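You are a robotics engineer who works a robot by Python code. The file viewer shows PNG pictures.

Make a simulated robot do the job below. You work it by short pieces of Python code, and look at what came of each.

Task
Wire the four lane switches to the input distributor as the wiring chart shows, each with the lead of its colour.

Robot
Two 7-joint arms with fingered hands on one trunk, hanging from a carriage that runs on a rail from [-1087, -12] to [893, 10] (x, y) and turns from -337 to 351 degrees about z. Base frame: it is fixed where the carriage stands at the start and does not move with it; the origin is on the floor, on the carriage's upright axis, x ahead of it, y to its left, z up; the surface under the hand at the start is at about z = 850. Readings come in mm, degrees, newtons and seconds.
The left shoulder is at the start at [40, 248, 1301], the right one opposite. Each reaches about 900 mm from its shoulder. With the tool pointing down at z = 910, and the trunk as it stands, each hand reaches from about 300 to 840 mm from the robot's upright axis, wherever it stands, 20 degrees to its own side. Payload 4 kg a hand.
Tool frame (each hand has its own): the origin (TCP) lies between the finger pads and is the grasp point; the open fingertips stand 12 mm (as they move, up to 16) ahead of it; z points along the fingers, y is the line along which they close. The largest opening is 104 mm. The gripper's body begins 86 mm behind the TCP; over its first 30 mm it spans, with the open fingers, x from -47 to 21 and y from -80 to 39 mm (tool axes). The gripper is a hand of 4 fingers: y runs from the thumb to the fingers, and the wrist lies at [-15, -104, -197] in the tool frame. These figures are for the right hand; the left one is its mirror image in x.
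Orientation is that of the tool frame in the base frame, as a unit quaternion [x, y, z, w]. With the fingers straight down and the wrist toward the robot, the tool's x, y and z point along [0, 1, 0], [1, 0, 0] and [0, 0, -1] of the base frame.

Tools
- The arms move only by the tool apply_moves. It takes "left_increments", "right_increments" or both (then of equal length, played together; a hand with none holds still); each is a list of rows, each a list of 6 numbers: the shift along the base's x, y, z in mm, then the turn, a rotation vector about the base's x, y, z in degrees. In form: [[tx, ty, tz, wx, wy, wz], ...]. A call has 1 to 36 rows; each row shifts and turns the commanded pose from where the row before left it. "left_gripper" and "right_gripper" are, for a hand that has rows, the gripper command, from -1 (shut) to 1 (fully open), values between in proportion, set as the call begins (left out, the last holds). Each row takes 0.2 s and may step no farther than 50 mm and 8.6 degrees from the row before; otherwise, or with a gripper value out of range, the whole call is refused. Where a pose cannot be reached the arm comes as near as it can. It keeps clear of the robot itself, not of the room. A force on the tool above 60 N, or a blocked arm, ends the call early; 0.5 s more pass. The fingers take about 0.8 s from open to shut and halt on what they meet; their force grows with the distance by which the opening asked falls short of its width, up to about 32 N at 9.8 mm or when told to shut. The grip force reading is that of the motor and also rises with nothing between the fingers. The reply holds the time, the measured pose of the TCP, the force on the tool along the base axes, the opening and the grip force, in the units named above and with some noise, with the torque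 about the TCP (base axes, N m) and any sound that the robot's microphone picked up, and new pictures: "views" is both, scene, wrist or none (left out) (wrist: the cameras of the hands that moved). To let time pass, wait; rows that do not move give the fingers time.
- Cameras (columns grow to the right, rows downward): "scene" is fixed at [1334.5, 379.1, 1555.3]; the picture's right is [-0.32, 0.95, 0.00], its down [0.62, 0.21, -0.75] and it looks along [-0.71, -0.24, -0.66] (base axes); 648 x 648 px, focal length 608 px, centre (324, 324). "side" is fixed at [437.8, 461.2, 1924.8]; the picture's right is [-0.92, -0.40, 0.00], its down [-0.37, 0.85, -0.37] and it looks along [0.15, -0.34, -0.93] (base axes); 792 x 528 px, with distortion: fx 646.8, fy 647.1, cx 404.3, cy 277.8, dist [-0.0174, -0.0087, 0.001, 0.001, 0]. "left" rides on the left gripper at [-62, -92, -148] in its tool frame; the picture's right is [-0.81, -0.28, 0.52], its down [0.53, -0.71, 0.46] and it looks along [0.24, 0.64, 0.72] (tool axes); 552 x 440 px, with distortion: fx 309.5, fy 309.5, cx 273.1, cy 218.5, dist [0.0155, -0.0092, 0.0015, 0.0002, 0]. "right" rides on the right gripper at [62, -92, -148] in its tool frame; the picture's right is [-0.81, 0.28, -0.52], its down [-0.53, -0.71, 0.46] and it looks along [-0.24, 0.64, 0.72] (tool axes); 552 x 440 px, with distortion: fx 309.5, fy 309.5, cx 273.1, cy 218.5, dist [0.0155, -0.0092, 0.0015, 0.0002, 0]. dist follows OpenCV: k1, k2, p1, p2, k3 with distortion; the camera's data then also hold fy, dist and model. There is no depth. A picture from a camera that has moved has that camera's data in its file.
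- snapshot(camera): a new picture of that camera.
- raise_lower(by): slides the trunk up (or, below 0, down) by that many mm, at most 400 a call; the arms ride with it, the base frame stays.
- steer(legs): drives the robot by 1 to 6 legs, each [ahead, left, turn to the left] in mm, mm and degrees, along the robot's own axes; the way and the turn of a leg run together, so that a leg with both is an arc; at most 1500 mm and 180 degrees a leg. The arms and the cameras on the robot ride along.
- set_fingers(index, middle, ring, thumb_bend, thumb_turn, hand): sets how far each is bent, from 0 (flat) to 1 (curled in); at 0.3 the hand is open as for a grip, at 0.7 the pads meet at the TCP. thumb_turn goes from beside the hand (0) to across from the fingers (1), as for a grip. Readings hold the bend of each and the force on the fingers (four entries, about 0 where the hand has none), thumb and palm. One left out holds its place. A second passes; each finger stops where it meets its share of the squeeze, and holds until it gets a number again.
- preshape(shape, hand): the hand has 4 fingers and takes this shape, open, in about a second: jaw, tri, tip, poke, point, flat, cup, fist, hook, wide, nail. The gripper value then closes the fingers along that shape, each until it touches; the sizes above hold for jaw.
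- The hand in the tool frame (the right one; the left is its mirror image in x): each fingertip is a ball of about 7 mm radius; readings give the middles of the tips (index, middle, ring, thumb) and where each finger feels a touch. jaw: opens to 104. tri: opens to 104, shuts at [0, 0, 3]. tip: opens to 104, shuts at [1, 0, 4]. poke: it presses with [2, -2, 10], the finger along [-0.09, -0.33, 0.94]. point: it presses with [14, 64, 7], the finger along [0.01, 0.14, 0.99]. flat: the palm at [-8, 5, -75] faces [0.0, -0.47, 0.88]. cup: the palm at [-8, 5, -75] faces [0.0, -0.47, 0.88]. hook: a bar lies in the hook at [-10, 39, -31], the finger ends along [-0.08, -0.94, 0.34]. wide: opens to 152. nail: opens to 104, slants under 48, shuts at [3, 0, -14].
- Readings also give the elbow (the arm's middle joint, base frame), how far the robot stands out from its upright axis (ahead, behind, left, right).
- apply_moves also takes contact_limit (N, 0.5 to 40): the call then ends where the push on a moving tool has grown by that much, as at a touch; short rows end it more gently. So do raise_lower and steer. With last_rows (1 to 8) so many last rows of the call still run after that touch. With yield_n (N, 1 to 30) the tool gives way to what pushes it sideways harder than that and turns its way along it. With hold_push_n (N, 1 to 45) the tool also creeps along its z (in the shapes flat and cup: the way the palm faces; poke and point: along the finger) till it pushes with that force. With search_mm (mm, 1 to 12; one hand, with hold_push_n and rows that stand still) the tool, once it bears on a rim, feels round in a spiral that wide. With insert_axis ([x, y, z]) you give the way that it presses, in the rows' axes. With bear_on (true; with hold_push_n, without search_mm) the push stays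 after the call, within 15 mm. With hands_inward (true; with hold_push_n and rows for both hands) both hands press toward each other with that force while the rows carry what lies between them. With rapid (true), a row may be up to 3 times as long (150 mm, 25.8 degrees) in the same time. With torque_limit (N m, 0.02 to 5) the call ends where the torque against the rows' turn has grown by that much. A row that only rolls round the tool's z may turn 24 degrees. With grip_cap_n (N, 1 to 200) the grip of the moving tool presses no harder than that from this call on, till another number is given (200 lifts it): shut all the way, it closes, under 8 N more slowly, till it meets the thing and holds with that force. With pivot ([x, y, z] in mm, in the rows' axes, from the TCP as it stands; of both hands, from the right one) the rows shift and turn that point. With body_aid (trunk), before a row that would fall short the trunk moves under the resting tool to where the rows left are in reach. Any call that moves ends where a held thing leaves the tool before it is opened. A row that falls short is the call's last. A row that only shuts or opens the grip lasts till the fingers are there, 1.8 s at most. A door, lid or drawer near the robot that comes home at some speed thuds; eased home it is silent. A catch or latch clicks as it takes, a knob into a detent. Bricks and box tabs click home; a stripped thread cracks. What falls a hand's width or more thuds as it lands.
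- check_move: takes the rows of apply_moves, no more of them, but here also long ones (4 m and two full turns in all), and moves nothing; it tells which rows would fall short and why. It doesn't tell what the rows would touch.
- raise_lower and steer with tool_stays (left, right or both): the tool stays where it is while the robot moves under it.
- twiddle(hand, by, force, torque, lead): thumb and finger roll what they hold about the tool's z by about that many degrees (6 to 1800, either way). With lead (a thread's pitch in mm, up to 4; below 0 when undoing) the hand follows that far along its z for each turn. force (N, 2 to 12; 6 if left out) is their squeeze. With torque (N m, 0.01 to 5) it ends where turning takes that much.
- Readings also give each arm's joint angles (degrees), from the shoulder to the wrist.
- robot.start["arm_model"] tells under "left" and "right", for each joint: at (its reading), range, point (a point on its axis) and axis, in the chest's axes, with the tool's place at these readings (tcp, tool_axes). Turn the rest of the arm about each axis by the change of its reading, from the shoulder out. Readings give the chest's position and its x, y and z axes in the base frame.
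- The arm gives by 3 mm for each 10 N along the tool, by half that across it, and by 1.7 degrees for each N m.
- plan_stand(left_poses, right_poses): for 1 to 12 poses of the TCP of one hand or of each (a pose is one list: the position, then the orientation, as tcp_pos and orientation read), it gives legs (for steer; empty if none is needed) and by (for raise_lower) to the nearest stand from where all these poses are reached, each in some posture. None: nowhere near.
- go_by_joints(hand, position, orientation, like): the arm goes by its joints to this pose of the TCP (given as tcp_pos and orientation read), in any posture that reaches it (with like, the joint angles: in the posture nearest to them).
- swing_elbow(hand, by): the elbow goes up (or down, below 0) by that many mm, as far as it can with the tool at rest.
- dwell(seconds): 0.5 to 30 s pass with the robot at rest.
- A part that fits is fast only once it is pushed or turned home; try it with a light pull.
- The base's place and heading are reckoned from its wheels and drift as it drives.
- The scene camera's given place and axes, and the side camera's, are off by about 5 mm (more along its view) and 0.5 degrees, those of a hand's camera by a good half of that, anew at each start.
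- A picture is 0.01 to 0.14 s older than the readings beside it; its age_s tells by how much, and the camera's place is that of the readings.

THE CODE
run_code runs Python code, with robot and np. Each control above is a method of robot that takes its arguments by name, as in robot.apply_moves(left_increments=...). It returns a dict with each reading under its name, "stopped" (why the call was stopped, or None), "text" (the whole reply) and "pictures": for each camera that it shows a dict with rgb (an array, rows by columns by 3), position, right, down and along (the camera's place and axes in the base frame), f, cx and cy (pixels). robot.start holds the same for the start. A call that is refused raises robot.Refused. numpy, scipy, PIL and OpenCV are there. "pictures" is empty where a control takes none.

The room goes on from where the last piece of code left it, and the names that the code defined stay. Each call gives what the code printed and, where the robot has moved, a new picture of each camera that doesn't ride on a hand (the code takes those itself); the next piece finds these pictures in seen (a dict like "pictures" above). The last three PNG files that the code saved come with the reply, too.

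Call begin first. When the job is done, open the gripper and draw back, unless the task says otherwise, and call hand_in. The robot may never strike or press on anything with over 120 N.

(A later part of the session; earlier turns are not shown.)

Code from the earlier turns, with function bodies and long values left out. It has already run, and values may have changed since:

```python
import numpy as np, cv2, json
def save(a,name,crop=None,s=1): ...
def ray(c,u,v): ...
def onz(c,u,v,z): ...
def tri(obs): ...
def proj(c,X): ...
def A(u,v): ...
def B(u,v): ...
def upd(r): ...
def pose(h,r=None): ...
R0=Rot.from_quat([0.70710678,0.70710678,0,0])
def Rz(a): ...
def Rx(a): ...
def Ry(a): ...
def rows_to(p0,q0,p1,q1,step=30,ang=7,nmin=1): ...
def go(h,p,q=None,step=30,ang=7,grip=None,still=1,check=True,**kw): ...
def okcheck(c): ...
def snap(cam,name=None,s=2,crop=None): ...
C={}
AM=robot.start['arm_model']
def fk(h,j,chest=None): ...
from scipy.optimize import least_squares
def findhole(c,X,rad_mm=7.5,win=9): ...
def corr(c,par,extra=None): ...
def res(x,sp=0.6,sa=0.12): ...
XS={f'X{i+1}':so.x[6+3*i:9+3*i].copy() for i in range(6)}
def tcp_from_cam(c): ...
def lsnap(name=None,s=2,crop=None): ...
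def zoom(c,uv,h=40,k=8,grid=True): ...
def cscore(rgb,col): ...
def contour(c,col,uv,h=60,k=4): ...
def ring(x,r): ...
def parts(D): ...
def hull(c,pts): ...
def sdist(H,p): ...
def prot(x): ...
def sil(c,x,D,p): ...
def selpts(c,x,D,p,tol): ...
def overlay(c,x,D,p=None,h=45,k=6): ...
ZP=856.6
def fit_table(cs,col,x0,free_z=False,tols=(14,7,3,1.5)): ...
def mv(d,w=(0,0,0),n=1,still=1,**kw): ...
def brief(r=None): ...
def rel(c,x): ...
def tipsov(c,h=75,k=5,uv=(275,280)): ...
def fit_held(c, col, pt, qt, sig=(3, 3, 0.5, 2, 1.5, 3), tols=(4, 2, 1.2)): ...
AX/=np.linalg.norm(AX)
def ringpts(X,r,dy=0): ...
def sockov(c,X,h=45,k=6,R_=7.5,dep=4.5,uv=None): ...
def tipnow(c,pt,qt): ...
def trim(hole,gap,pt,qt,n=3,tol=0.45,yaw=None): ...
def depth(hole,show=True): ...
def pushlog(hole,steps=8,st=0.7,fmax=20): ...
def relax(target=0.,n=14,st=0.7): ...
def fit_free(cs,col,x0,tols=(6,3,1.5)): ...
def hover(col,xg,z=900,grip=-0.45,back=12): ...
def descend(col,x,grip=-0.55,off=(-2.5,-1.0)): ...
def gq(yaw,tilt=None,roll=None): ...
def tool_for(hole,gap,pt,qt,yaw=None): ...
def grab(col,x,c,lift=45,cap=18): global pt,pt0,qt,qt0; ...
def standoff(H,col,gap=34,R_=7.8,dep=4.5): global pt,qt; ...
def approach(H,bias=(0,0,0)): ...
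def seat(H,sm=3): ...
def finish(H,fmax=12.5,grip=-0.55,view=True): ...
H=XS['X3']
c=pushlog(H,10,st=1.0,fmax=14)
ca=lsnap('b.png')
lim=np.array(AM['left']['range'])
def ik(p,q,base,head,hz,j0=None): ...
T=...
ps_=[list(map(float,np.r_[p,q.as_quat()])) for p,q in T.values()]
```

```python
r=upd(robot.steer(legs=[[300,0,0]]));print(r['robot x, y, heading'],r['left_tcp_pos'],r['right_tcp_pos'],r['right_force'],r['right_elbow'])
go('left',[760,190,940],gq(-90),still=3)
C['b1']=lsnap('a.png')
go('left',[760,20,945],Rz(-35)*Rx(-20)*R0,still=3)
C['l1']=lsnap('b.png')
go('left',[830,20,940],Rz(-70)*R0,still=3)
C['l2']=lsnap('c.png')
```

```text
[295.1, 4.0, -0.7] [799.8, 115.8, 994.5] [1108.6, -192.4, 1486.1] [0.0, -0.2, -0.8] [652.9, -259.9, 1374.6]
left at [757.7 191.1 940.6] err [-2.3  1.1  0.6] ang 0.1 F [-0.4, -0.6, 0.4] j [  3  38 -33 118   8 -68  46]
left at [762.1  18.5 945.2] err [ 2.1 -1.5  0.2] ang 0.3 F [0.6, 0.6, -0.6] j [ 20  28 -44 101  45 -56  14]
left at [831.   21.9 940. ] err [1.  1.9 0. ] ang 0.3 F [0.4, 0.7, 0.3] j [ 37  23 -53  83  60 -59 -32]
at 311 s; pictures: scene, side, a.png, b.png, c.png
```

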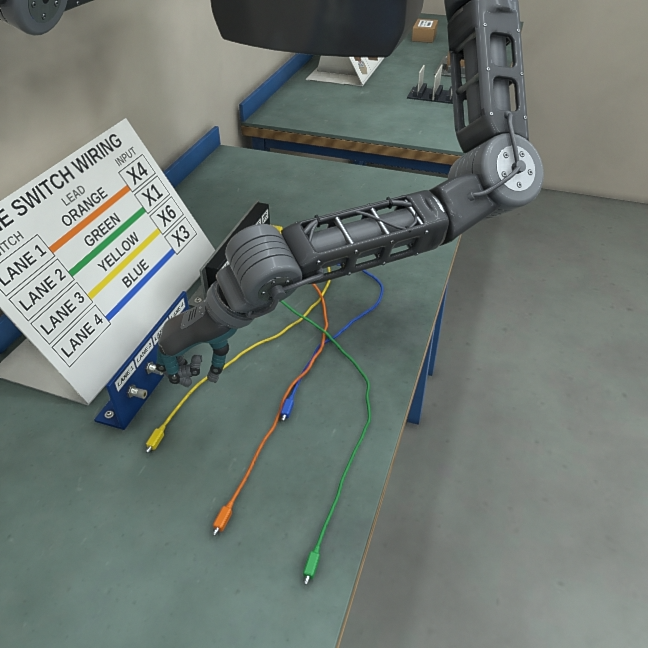

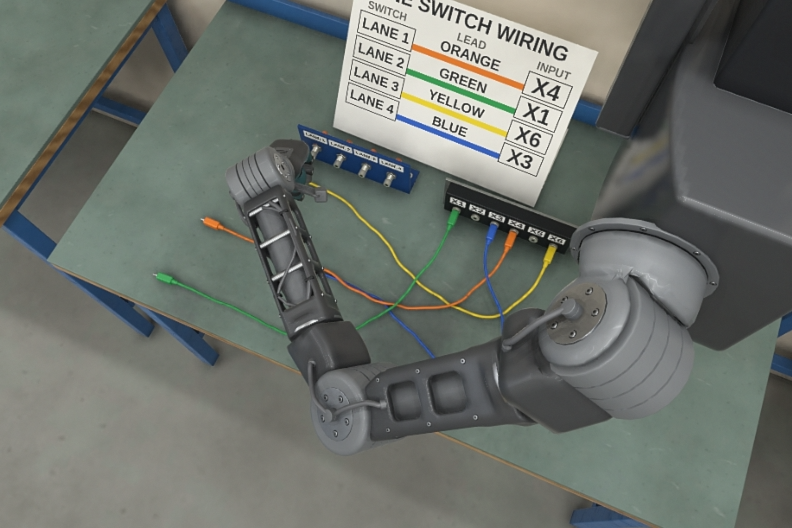

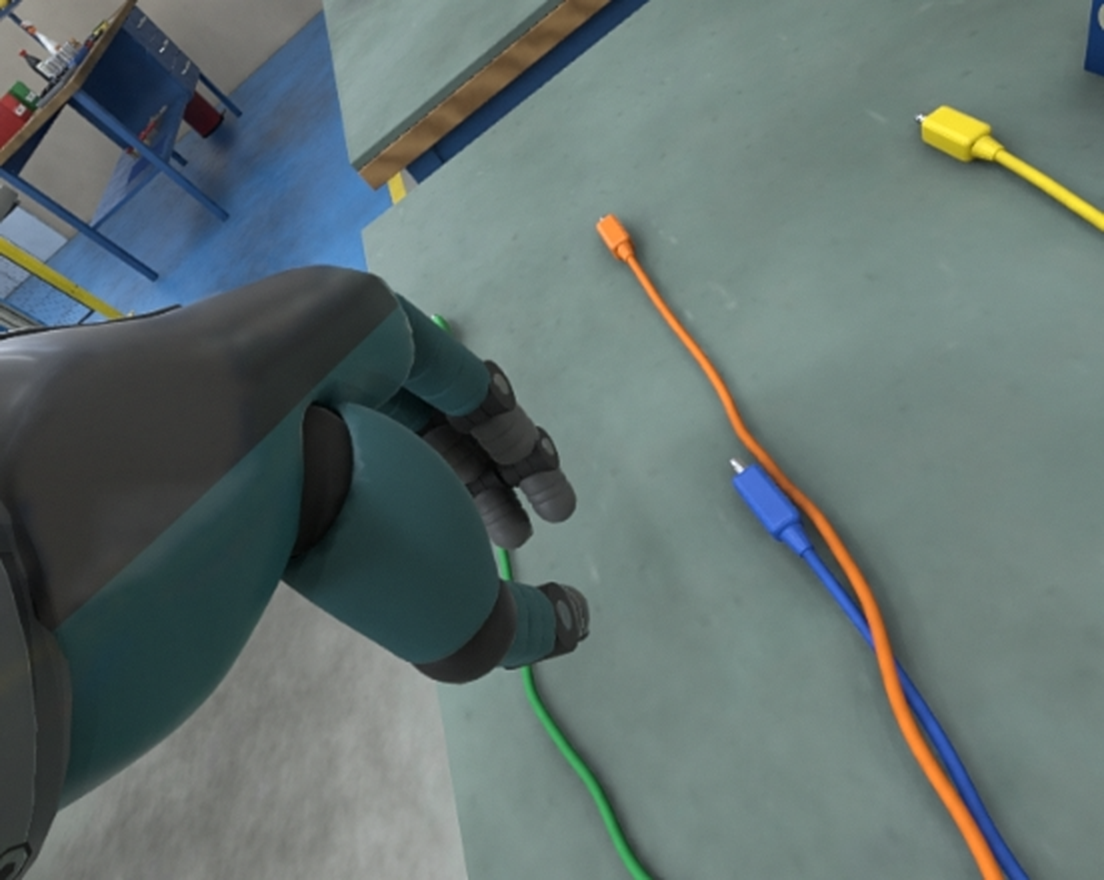

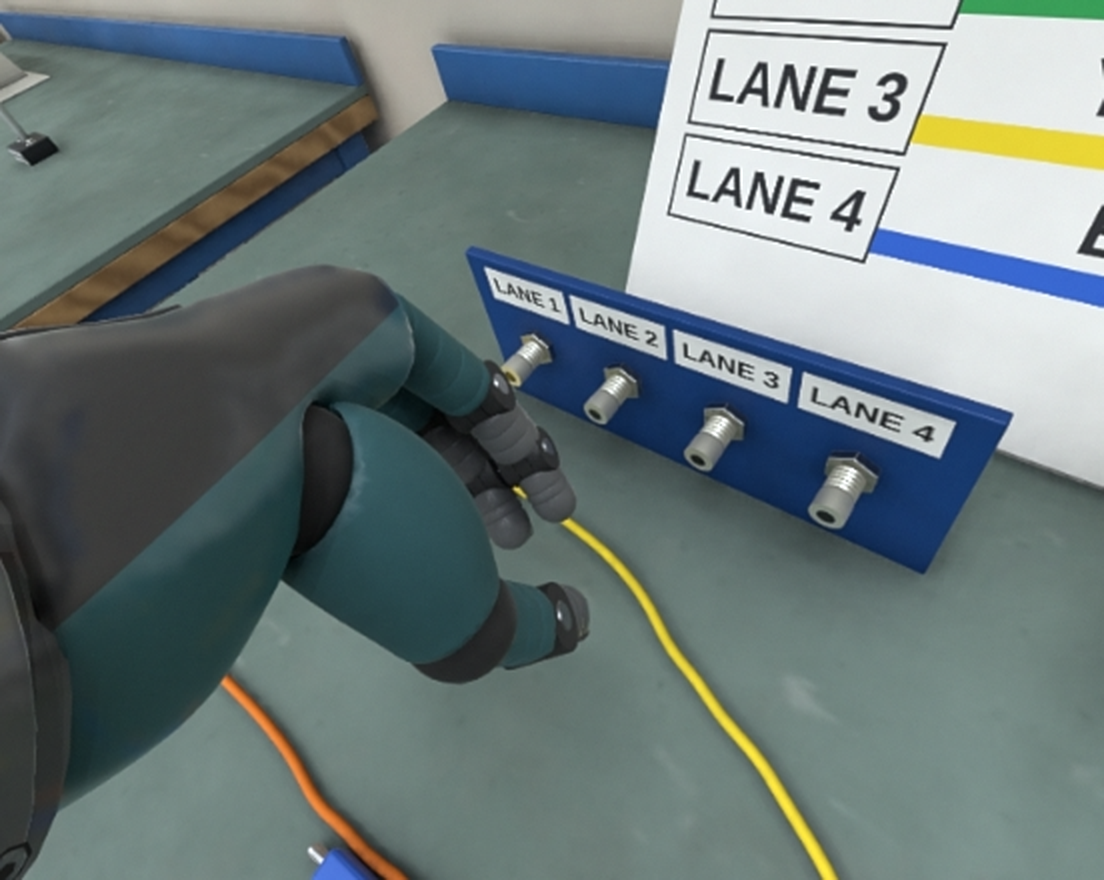

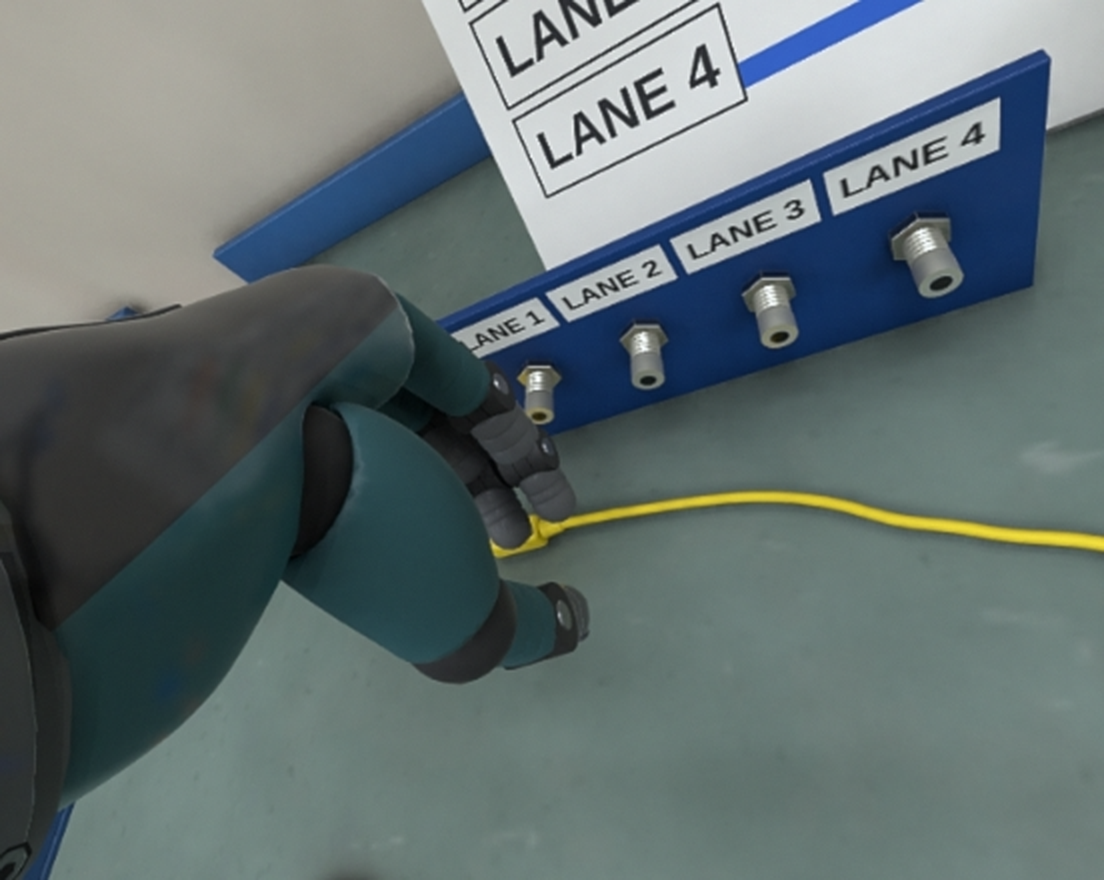

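```python
c=C['b1']
a=onz(c,316,130,ZP);b=onz(c,301,109,ZP);yaw=np.degrees(np.arctan2(*(b-a)[[1,0]]));p=onz(c,307,118,ZP)
xo,ps=fit_table([c],'o',[*p,yaw,0,0],tols=(8,4,2,1))
a=onz(c,500,77,ZP);b=onz(c,458,59,ZP);yaw=np.degrees(np.arctan2(*(b-a)[[1,0]]));p=onz(c,478,67,ZP)
xy,ps=fit_table([c],'y',[*p,yaw,0,0],tols=(8,4,2,1))
a=onz(c,404,277,ZP);b=onz(c,365,229,ZP);yaw=np.degrees(np.arctan2(*(b-a)[[1,0]]));p=onz(c,383,251,ZP)
xb,ps=fit_table([c],'b',[*p,yaw,0,0],tols=(8,4,2,1))
go('left',[800,100,980],gq(-90))
r=upd(robot.steer(legs=[[155,0,0]]));print(r['robot x, y, heading'],r['left_tcp_pos'],r['right_tcp_pos'],r['right_force'],r['right_elbow'])
p0,q0=pose('left')
rows=rows_to(p0,q0,[xo[0]-12,xo[1],900],gq(xo[3]),ang=5)+[[4,0,-13,0,0,0]]*3
print(robot.check_move(left_increments=rows)['text'])
```

```text
plug [980.01 117.36 856.6   -0.65   0.    -0.  ] rms 0.23 [61]
plug [895.32 -30.56 856.6    2.08   0.    -0.  ] rms 0.15 [112]
plug [781.28 128.03 856.6    5.06   0.    -0.  ] rms 0.19 [119]
left at [798.7 100.7 980.5] err [-1.3  0.7  0.5] ang 0.3 F [-0.6, 0.2, 1.0] j [ 17  25 -41 112   3 -79  48]
[449.0, 6.2, -0.6] [949.9, 104.0, 980.0] [1261.9, -185.2, 1487.7] [-0.2, 0.3, 0.6] [814.0, -256.0, 1378.8]
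every row is in reach
left fingertips at the last pose, as now bent (base frame): [[990.0, 134.0, 858.0], [972.0, 134.0, 858.0], [954.0, 110.0, 916.0], [980.0, 99.0, 858.0]]
at 316 s; pictures: scene, side
```

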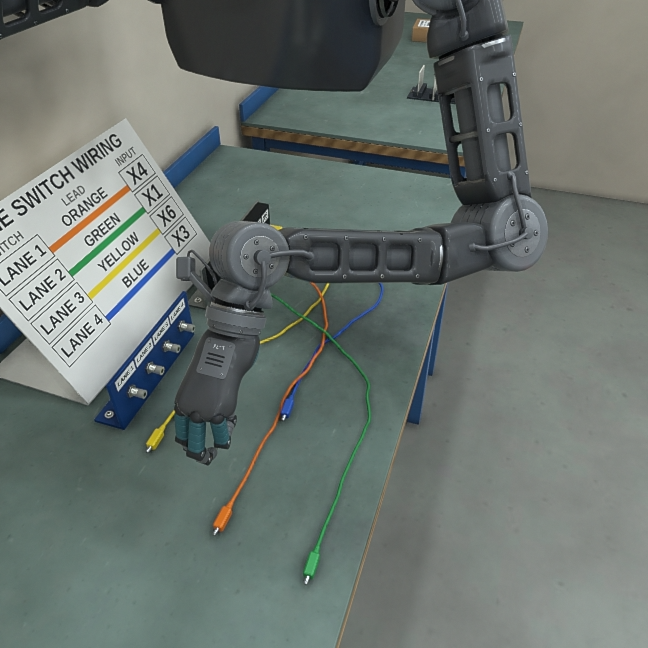

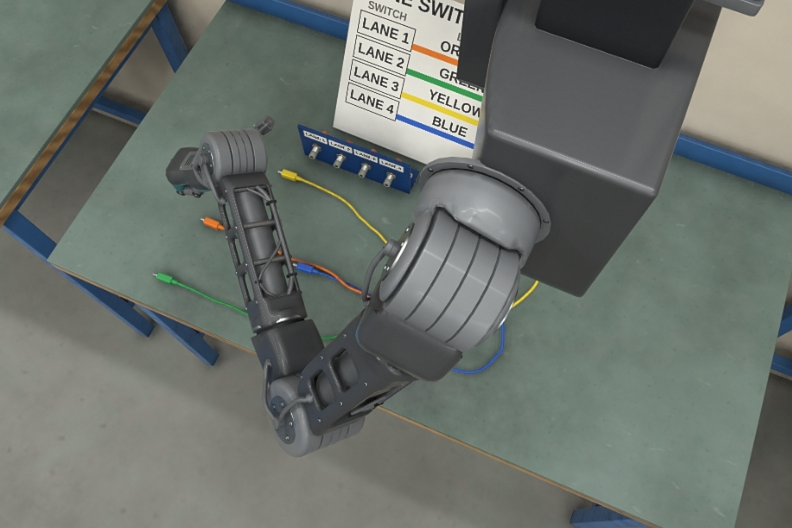

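```python
go('left',[960,115,930],gq(-30),ang=5)
xo=hover('o',xo,z=900)
```

```text
left at [960.  113.4 929.3] err [ 0.  -1.6 -0.7] ang 0.2 F [0.2, -0.4, -0.6] j [  18    2  -38   88  -25 -104   91]
left at [970.1 120.  899. ] err [ 2.09  2.5  -1.  ] ang 0.4 F [0.4, 0.3, -0.6] j [  28   -2  -39   68  -17 -112  120]
plug [977.5  119.46 856.6   -0.59   0.    -0.  ] rms 0.33 [141]
at 321 s; pictures: scene, side, b.png, a.png
```

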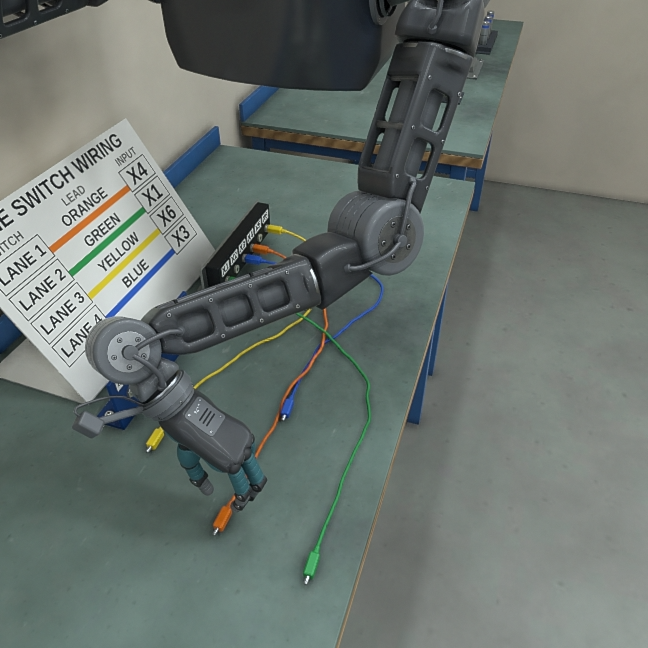

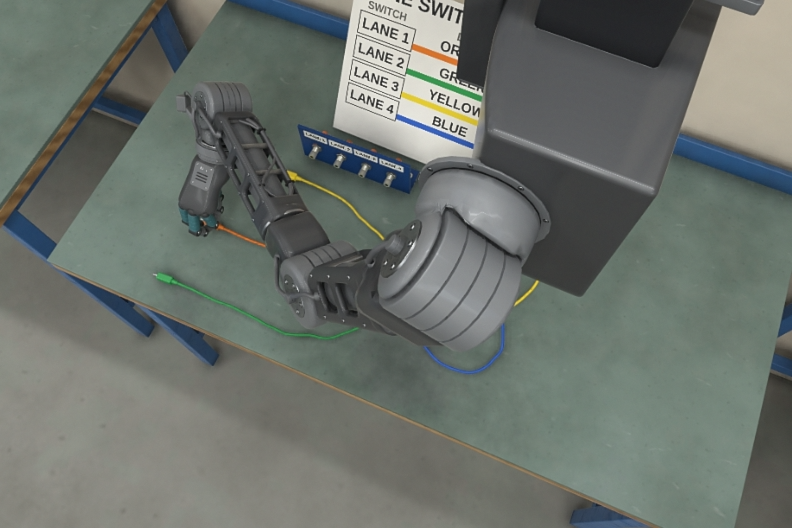

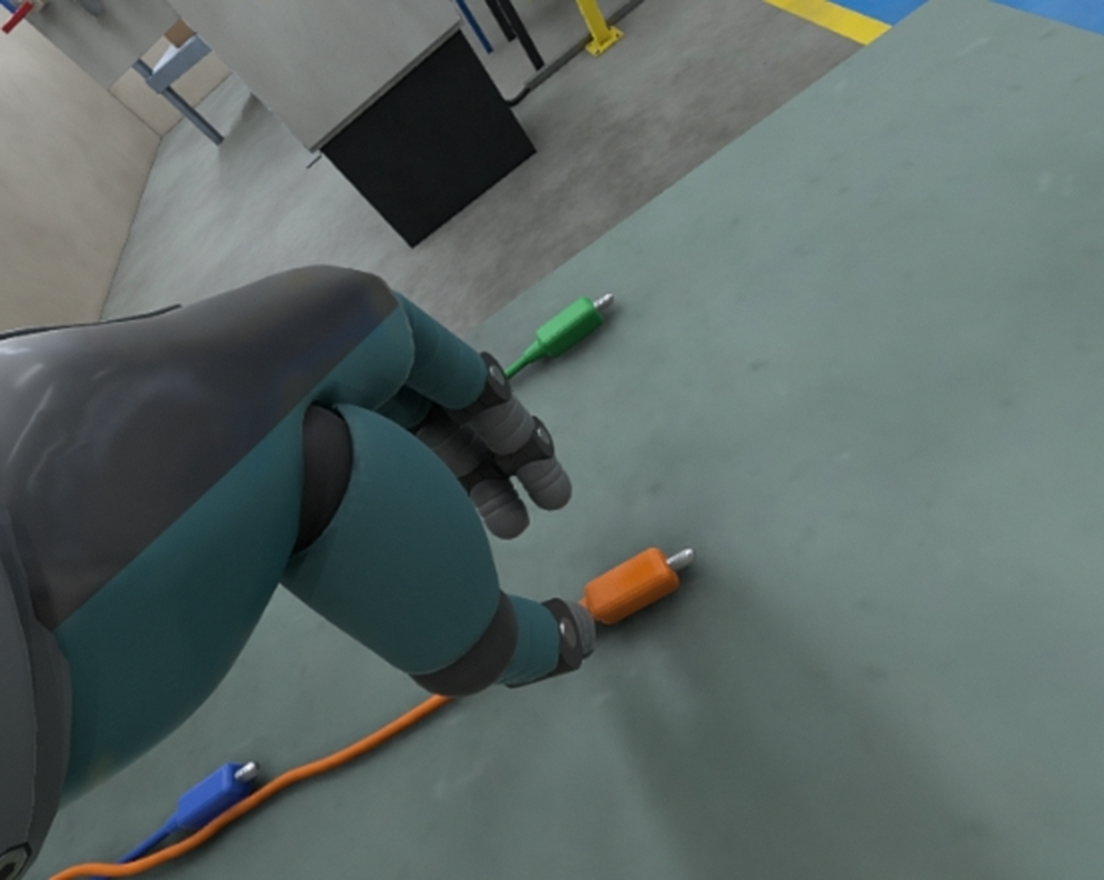

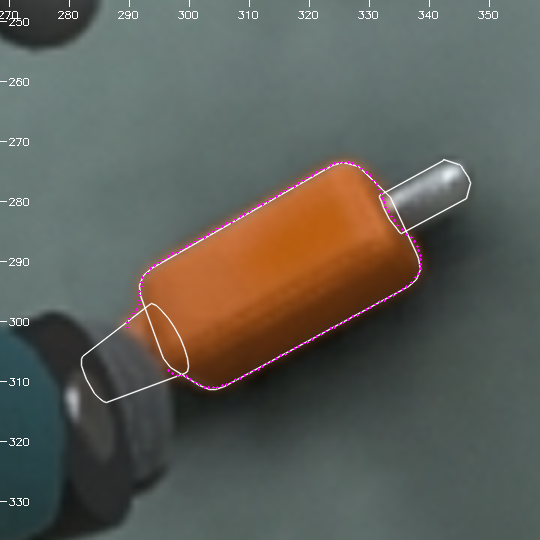

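```python
x,c=descend('o',xo,grip=-0.5,off=(-2.0,-1.0))
c=grab('o',x,c,lift=30)
go('left',[985,35,895],gq(-22),step=8,ang=3);brief()
c=lsnap('b.png')
```

```text
left at [975.1 119.6 879. ] err [-0.4   0.12 -1.  ] ang 0.6 F [0.1, 0.3, -0.1] j [  31   -2  -41   62  -14 -109  123]
plug [978.29 117.69 856.6   -0.64   0.     0.  ] rms 0.20 [120]
corr [  3.2    0.89 -10.81]
plug [979.14 118.28 856.6   -0.49   0.    -0.  ] rms 0.26 [124]
plug in tool [-2.39  0.48 13.12]
STOPPED: stopped in row 11 (left hand): the force on the tool changed by as much as was asked; the commanded pose now lies on the row's line, as far along as the tool got
tcp [978.3, 121.5, 861.2] F [-0.7, 0.0, 0.4] T [0.0, -0.04, -0.03] w 27.0 g 0.0 ff [0.0, 0.0, 0.0, 0.0, 0.6, 0.1]
   | left_touch: [-, -, -, [-3.3, -23.8, 11.5]]
   | stopped in row 11 (left hand): the force on the tool changed by as much as was asked; the commanded pose now lies on the row's line, as far along as the tool got
plug [978.67 118.66 856.6   -0.44   0.    -0.  ] rms 0.25 [119]
plug in tool [-1.78 -2.16  6.19] [976.81 120.8  862.78]
tcp [978.1, 121.9, 862.4] F [0.0, -0.4, 0.7] T [0.0, -0.01, 0.0] w 8.7 g 17.7 ff [7.4, 8.8, 0.1, 0.0, 16.4, 0.0]
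   | left_mean force: [-0.05, 0.06, 0.42]
   | left_touch: [[-9.1, 8.0, 3.7], [8.2, 7.2, 3.2], -, [-0.1, -6.1, 2.7]]
tcp [977.6, 121.1, 893.4] F [1.2, 0.5, 0.1] T [-0.01, 0.02, -0.02] w 8.8 g 17.0 ff [7.5, 8.8, 0.0, 0.0, 16.2, 0.0]
   | left_mean force: [-0.92, -0.23, -0.19]
   | left_touch: [[-7.8, 8.0, 3.5], [7.8, 6.5, 2.7], -, [0.3, -6.2, 2.9]]
[[-8.5, 11.8, 3.4], [7.8, 11.6, 4.4], [24.9, -3.9, -66.4], [0.1, -11.1, 2.8]]
held: in tool [-1.32  1.52  6.1 ] d [ 0.46  3.12  0.    2.43 -0.    0.  ] rms 0.51 78
left at [984.1  36.2 894.8] err [-0.9  1.2 -0.2] ang 0.4 F [0.1, -1.6, -0.5] j [  40   -2  -63   62    1 -104  119]
tcp [984.1, 36.2, 894.8] F [0.1, -1.6, -0.5] T [0.02, 0.01, 0.02] w 8.5 g 17.5 ff [8.4, 8.2, 0.1, 0.1, 16.4, 0.1]
   | left_touch: [[-9.7, 7.0, 4.1], [9.0, 7.5, 3.5], -, [-0.4, -6.1, 3.2]]
at 334 s; pictures: scene, side, a.png, b.png
```

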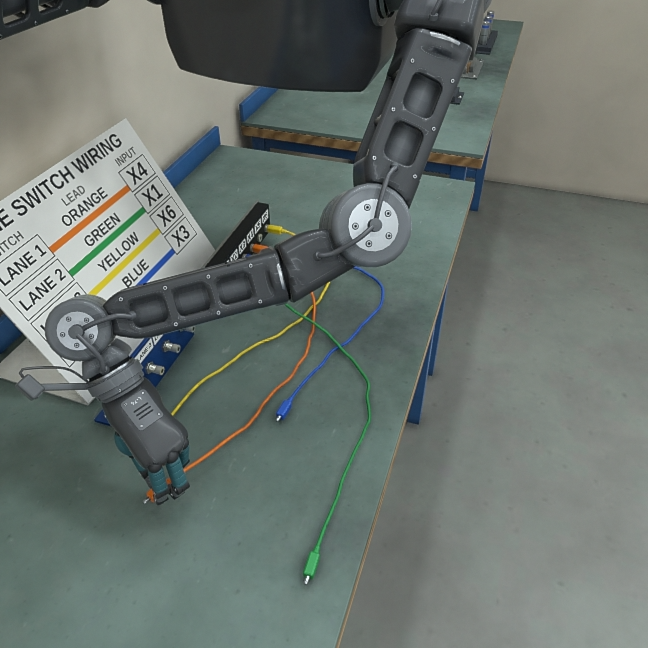

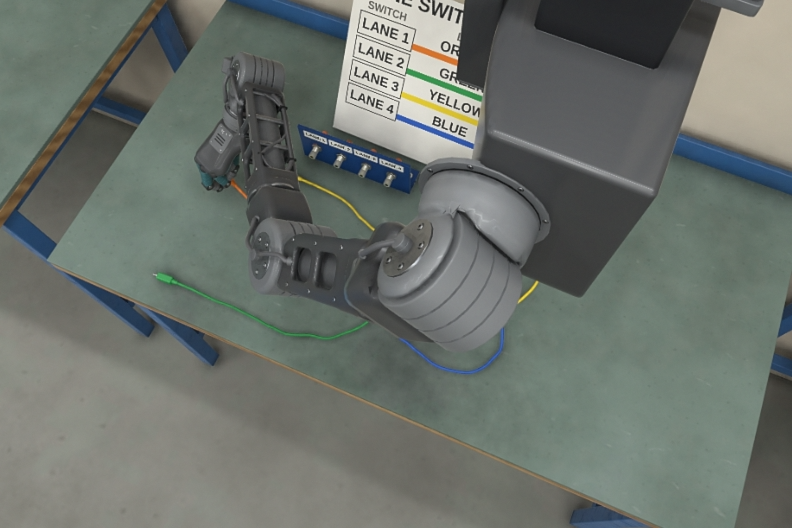

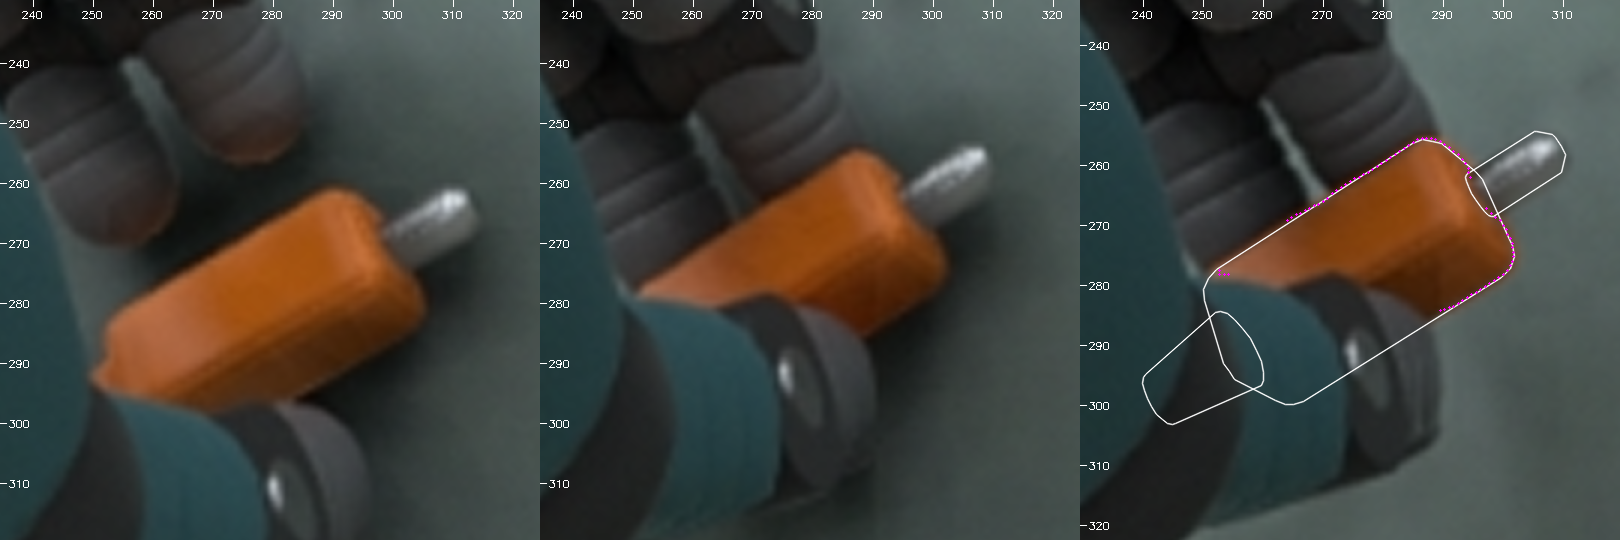

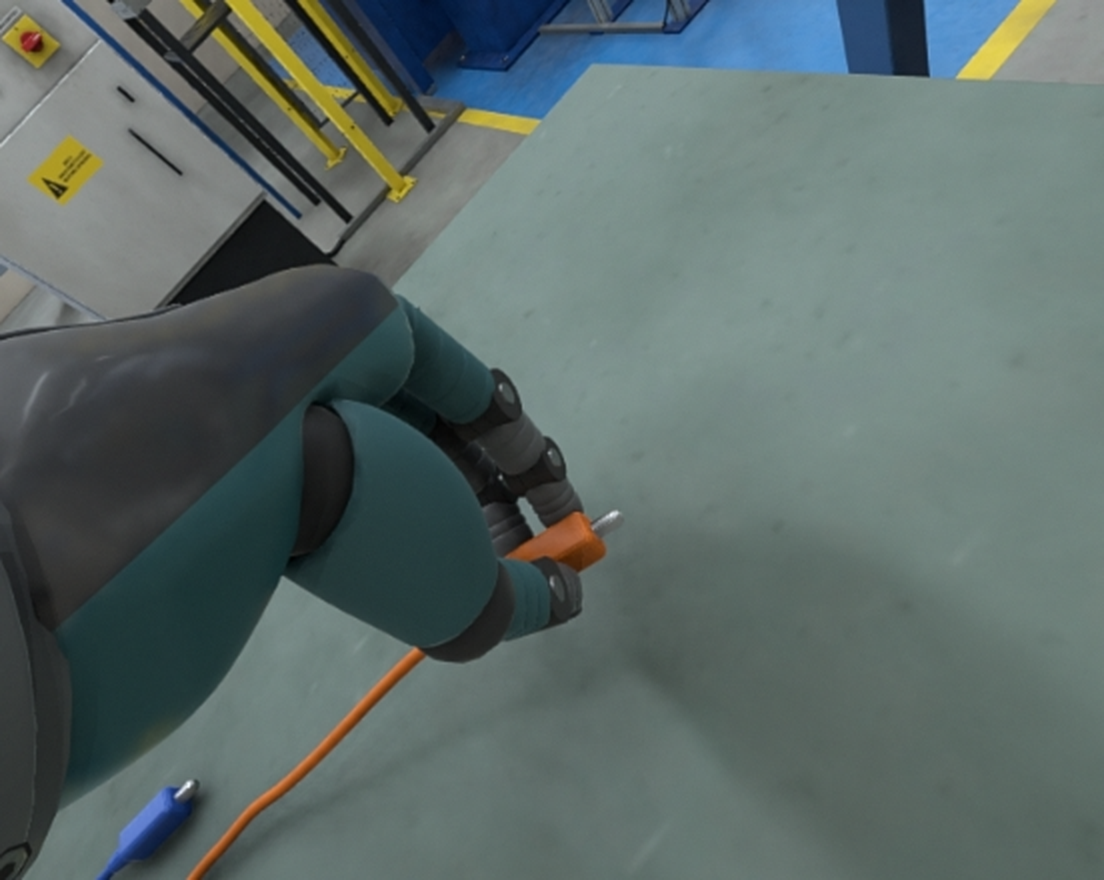

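```python
def setdown():
    p0,_=pose('left');mv([0,0,869-p0[2]],n=5)
    r=mv([0,0,-12],n=12,still=0,contact_limit=2.0);brief()
    mv([0,0,0.5]);mv([0,0,0],still=4,left_gripper=-0.5);brief()
    mv([0,0,40],n=5,still=2)
setdown()
c=lsnap('a.png')
xo,ps=fit_table([c],'o',[986,34,ZP,-22,0,0])
go('left',[930,110,960],gq(-60),ang=5)
r=upd(robot.steer(legs=[[-160,0,0]]));print(r['robot x, y, heading'],r['left_tcp_pos'],r['left_elbow'])
p0,q0=pose('left')
rows=rows_to(p0,q0,[xb[0]-12,xb[1],900],gq(xb[3]),ang=5)+[[4,0,-13,0,0,0]]*3
print(robot.check_move(left_increments=rows)['text'])
```

```text
STOPPED: stopped in row 7 (left hand): the force on the tool changed by as much as was asked; the commanded pose now lies on the row's line, as far along as the tool got
tcp [985.0, 35.0, 862.3] F [0.4, 0.3, 0.7] T [-0.01, 0.01, 0.03] w 8.4 g 17.5 ff [7.9, 8.1, 0.0, 0.0, 16.6, 0.0]
   | left_touch: [[-7.6, 7.9, 3.9], [8.8, 7.2, 3.9], -, [0.9, -6.3, 3.1]]
   | stopped in row 7 (left hand): the force on the tool changed by as much as was asked; the commanded pose now lies on the row's line, as far along as the tool got
tcp [985.7, 33.0, 863.8] F [0.1, -0.4, 0.0] T [-0.02, 0.01, -0.02] w 25.7 g 0.1 ff [0.0, 0.0, 0.0, 0.1, 0.0, 0.0]
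   | left_mean force: [0.02, 0.06, -0.08]
plug [984.72  34.58 856.6  -20.23   0.    -0.  ] rms 0.36 [112]
left at [931.2 107.9 959.8] err [ 1.2 -2.1 -0.2] ang 0.2 F [0.2, -1.1, -0.6] j [ 49  33 -83 108  16 -94 105]
[290.9, 0.6, -0.7] [770.2, 106.4, 958.2] [556.1, 402.4, 1199.6]
every row is in reach
left fingertips at the last pose, as now bent (base frame): [[788.0, 148.0, 857.0], [771.0, 146.0, 857.0], [757.0, 117.0, 916.0], [784.0, 106.0, 857.0]]
at 344 s; pictures: scene, side, a.png
```

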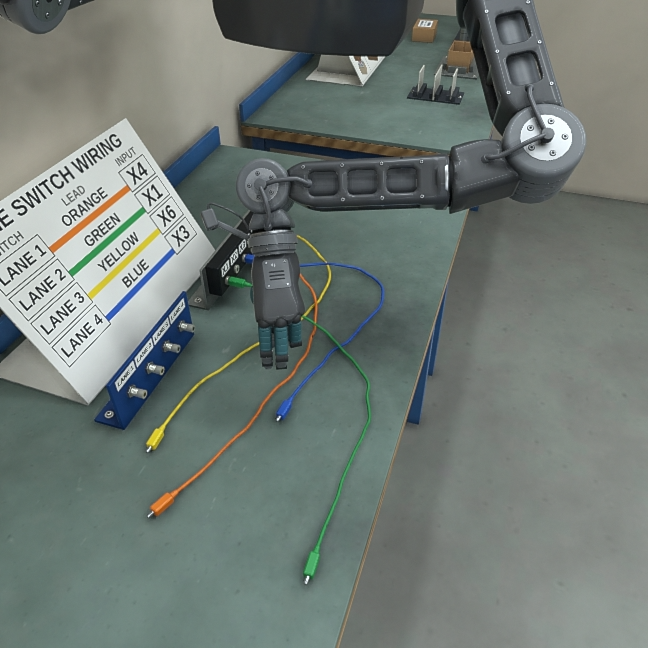

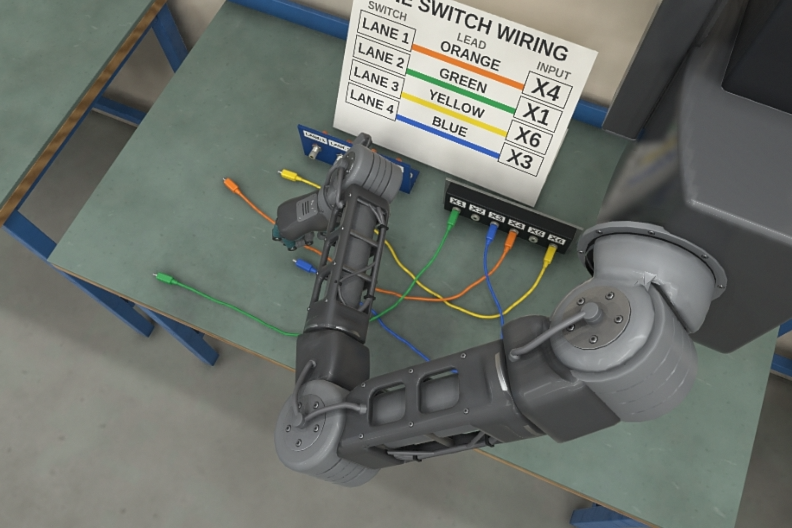

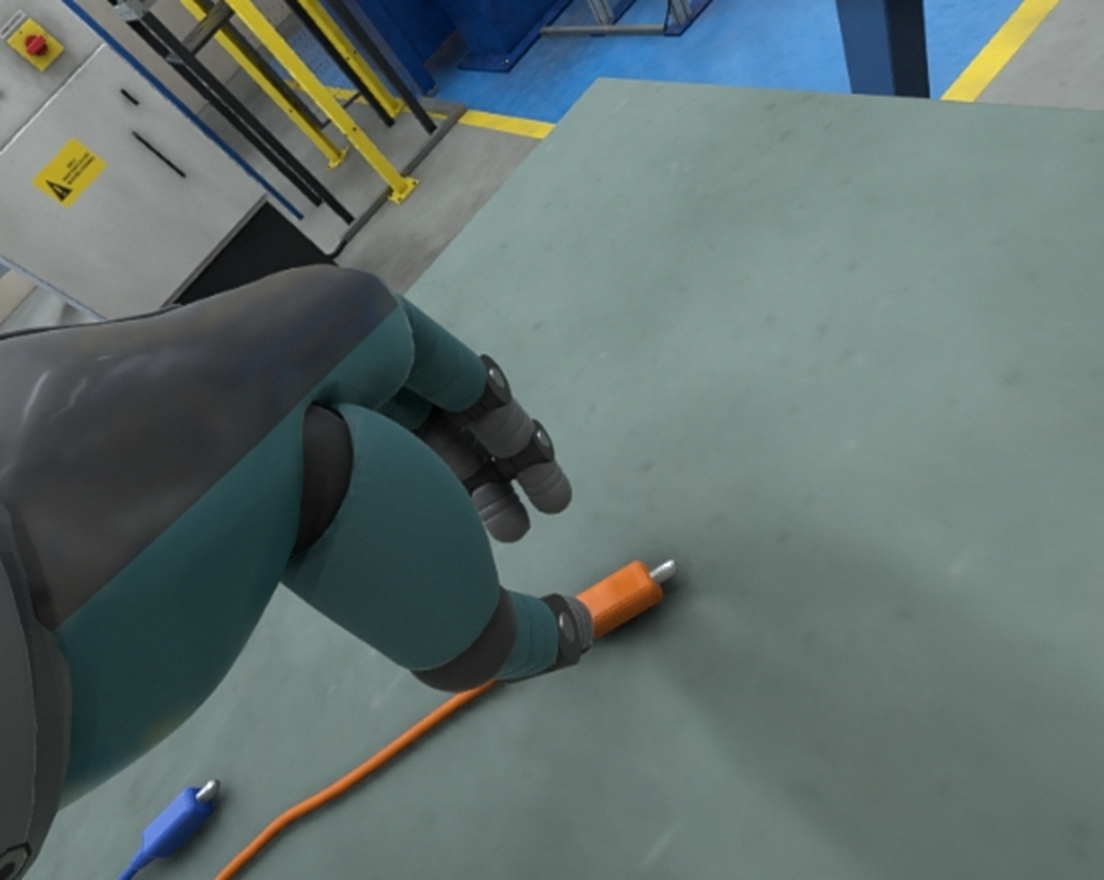

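```python
def lane_views():
    cs=[]
    for p,q in [([770,20,945],Rz(-35)*Rx(-20)*R0),([835,25,940],Rz(-70)*R0),([800,10,935],Rz(-50)*Ry(-20)*R0),([735,40,925],Rz(-15)*Rx(-20)*R0)]:
        go('left',p,q,still=3);cs.append(lsnap())
    return cs
def lane_fit(cs,L0,win=9):
    obs=[];tiles=[]
    for i,c in enumerate(cs):
        row=[]
        for k in range(4):
            p=findhole(c,L0[k],rad_mm=6,win=win);t=np.zeros((120,120,3),np.uint8)
            if p is not None:
                obs.append((i,k,p));M=np.array([[4,0,60-4*p[0]],[0,4,60-4*p[1]]],float)
                t=cv2.warpAffine(c['rgb'],M,(120,120),flags=cv2.INTER_CUBIC);cv2.drawMarker(t,(60,60),(255,0,0),0,7,1)
            row.append(t)
        tiles.append(np.hstack(row))
    save(np.vstack(tiles),'a.png')
    def holes(v):return np.array([v[:3]+(1.5-k)*v[4]*np.array([np.cos(np.radians(v[3])),np.sin(np.radians(v[3])),0]) for k in range(4)])
    def f(v):
        Hh=holes(v);ex=v[5:].reshape(-1,6);cc=[corr(c,np.zeros(6),e) for c,e in zip(cs,ex)]
        return np.r_[np.concatenate([(proj(cc[i],Hh[k])[0]-p)/.25 for i,k,p in obs]),(ex[:,:3]/.8).ravel(),(ex[:,3:]/.12).ravel(),(v[4]-50)/.1]
    s=least_squares(f,np.r_[L0.mean(0),0.5,50,np.zeros(6*len(cs))],loss='soft_l1')
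    print('lanes',s.x[:5],'res %.2f'%(np.std(s.fun[:2*len(obs)])*.25),len(obs));print(s.x[5:].reshape(-1,6)[:,:3]);return holes(s.x),s.x[3]
l4,e=tri([(C['l1'],412,257),(C['l2'],470.5,141)]);l2,e2=tri([(C['l1'],296.5,205),(C['l2'],324,189.5)]);print(l4,e,l2,e2)
L0=np.array([l4+(l2-l4)*(3-k)/2 for k in range(4)])
cs=lane_views()
LH,lyaw=lane_fit(cs,L0);print(LH)
save(np.vstack([np.hstack([cs[0]['rgb'],cs[1]['rgb']]),np.hstack([cs[2]['rgb'],cs[3]['rgb']])]),'b.png')
```

```text
[707.21 -63.16 897.48] [0.2, 0.2] [807.51 -61.49 899.55] [0.6, 0.6]
left at [771.   20.1 945.6] err [1.  0.1 0.6] ang 0.2 F [-0.5, 0.4, -0.6] j [ 61  40 -95  98  56 -30  42]
left at [834.6  24.2 939.7] err [-0.4 -0.8 -0.3] ang 0.1 F [0.1, 0.2, 0.5] j [  70   29 -100   80   90  -32  -24]
left at [800.4  11.7 934.5] err [ 0.4  1.7 -0.5] ang 0.6 F [-0.8, 0.1, -0.7] j [ 42  39 -78  98  26 -21  29]
left at [734.   38.4 927.1] err [-1.  -1.6  2.1] ang 0.3 F [0.0, -0.2, 0.1] j [ 26  40 -64 109  22 -48  60]
lanes [782.07 -61.52 900.51   0.41  49.98] res 0.07 16
[[-1.08 -0.86  0.34]
 [ 0.42  0.71  0.39]
 [ 0.21 -0.16 -0.94]
 [ 0.06  0.21 -0.06]]
[[857.05 -60.98 900.51]
 [807.06 -61.34 900.51]
 [757.08 -61.7  900.51]
 [707.1  -62.06 900.51]]
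at 353 s; pictures: scene, side, a.png, b.png
```

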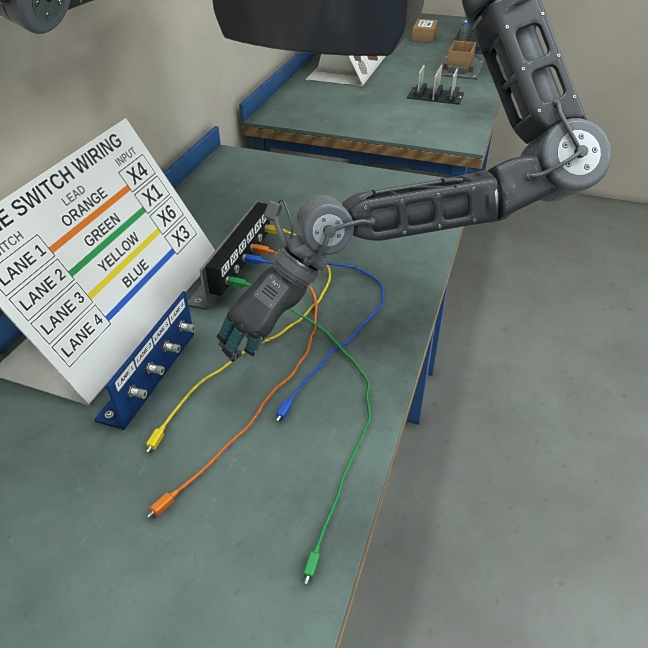

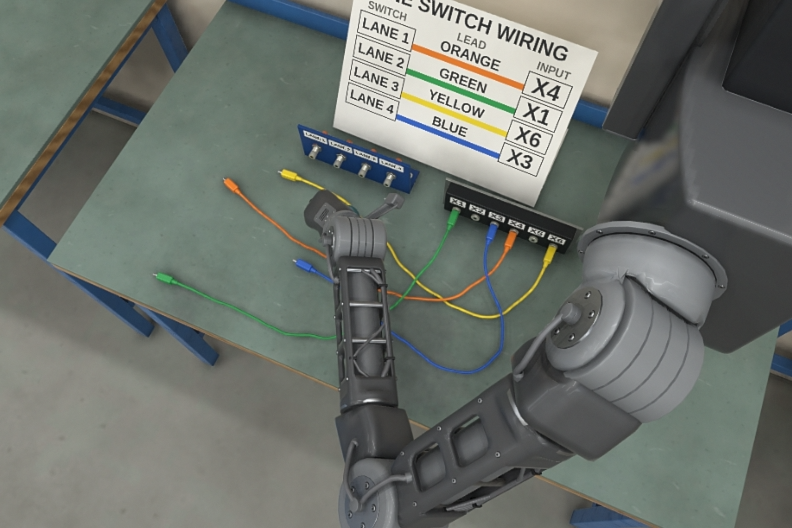

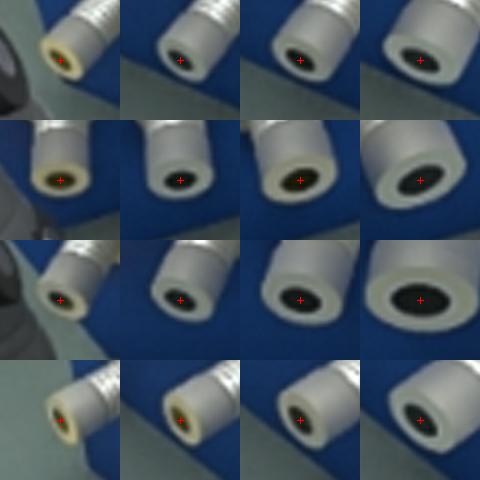

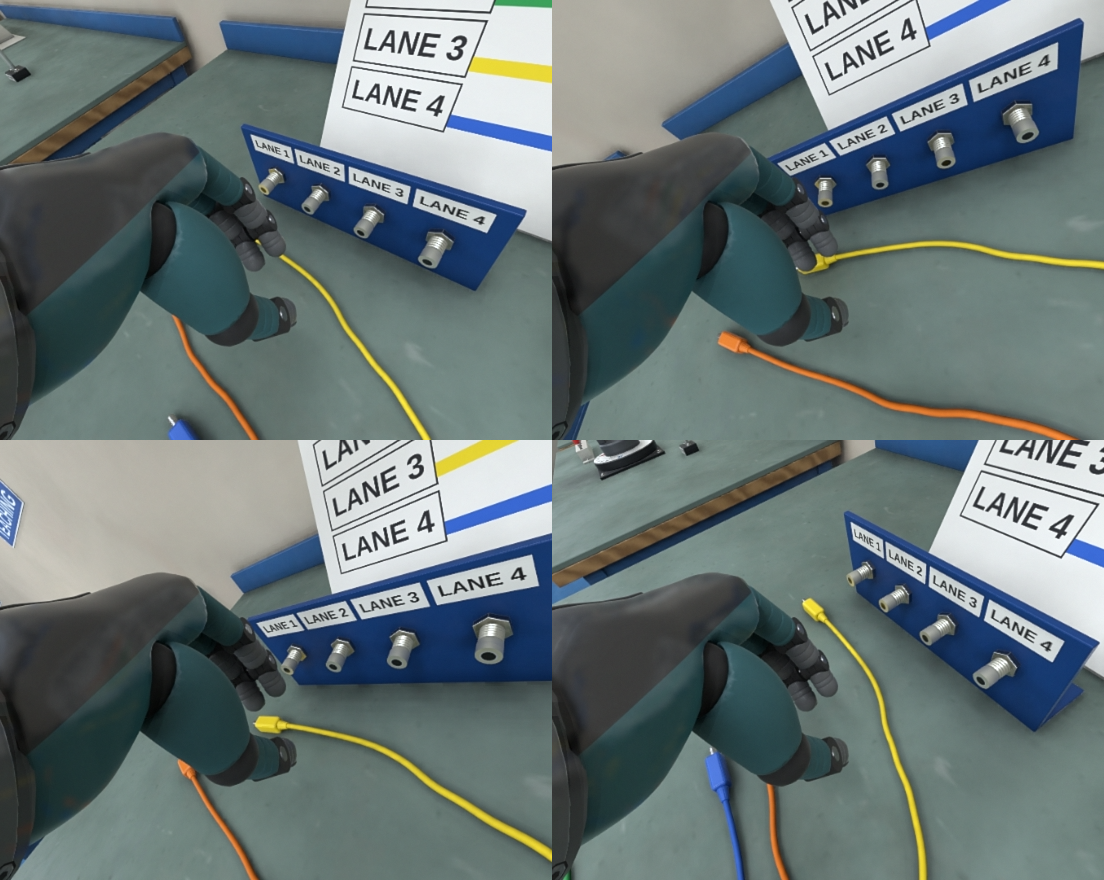

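```python
c=cs[3]
a=onz(c,722-552,795-440,ZP);b=onz(c,712-552,750-440,ZP);yaw=np.degrees(np.arctan2(*(b-a)[[1,0]]));p=onz(c,717-552,773-440,ZP)
xb,ps=fit_table([c],'b',[*p,yaw,0,0],tols=(8,4,2,1))
go('left',[770,115,945],gq(-50),ang=5)
xb=hover('b',xb,z=900)
```

```text
plug [786.07 124.12 856.6   -4.52   0.     0.01] rms 0.25 [129]
left at [771.4 114.6 943.8] err [ 1.4 -0.4 -1.2] ang 0.2 F [-0.2, 0.2, -0.1] j [  25   23  -56  104   -4 -101   92]
left at [774.5 127.1 901.1] err [0.4  2.04 1.1 ] ang 0.2 F [-1.1, -0.5, 0.2] j [  22    3  -42   80  -16 -115  118]
plug [784.81 125.55 856.6   -5.02  -0.     0.01] rms 0.45 [148]
at 358 s; pictures: scene, side, b.png, a.png
```

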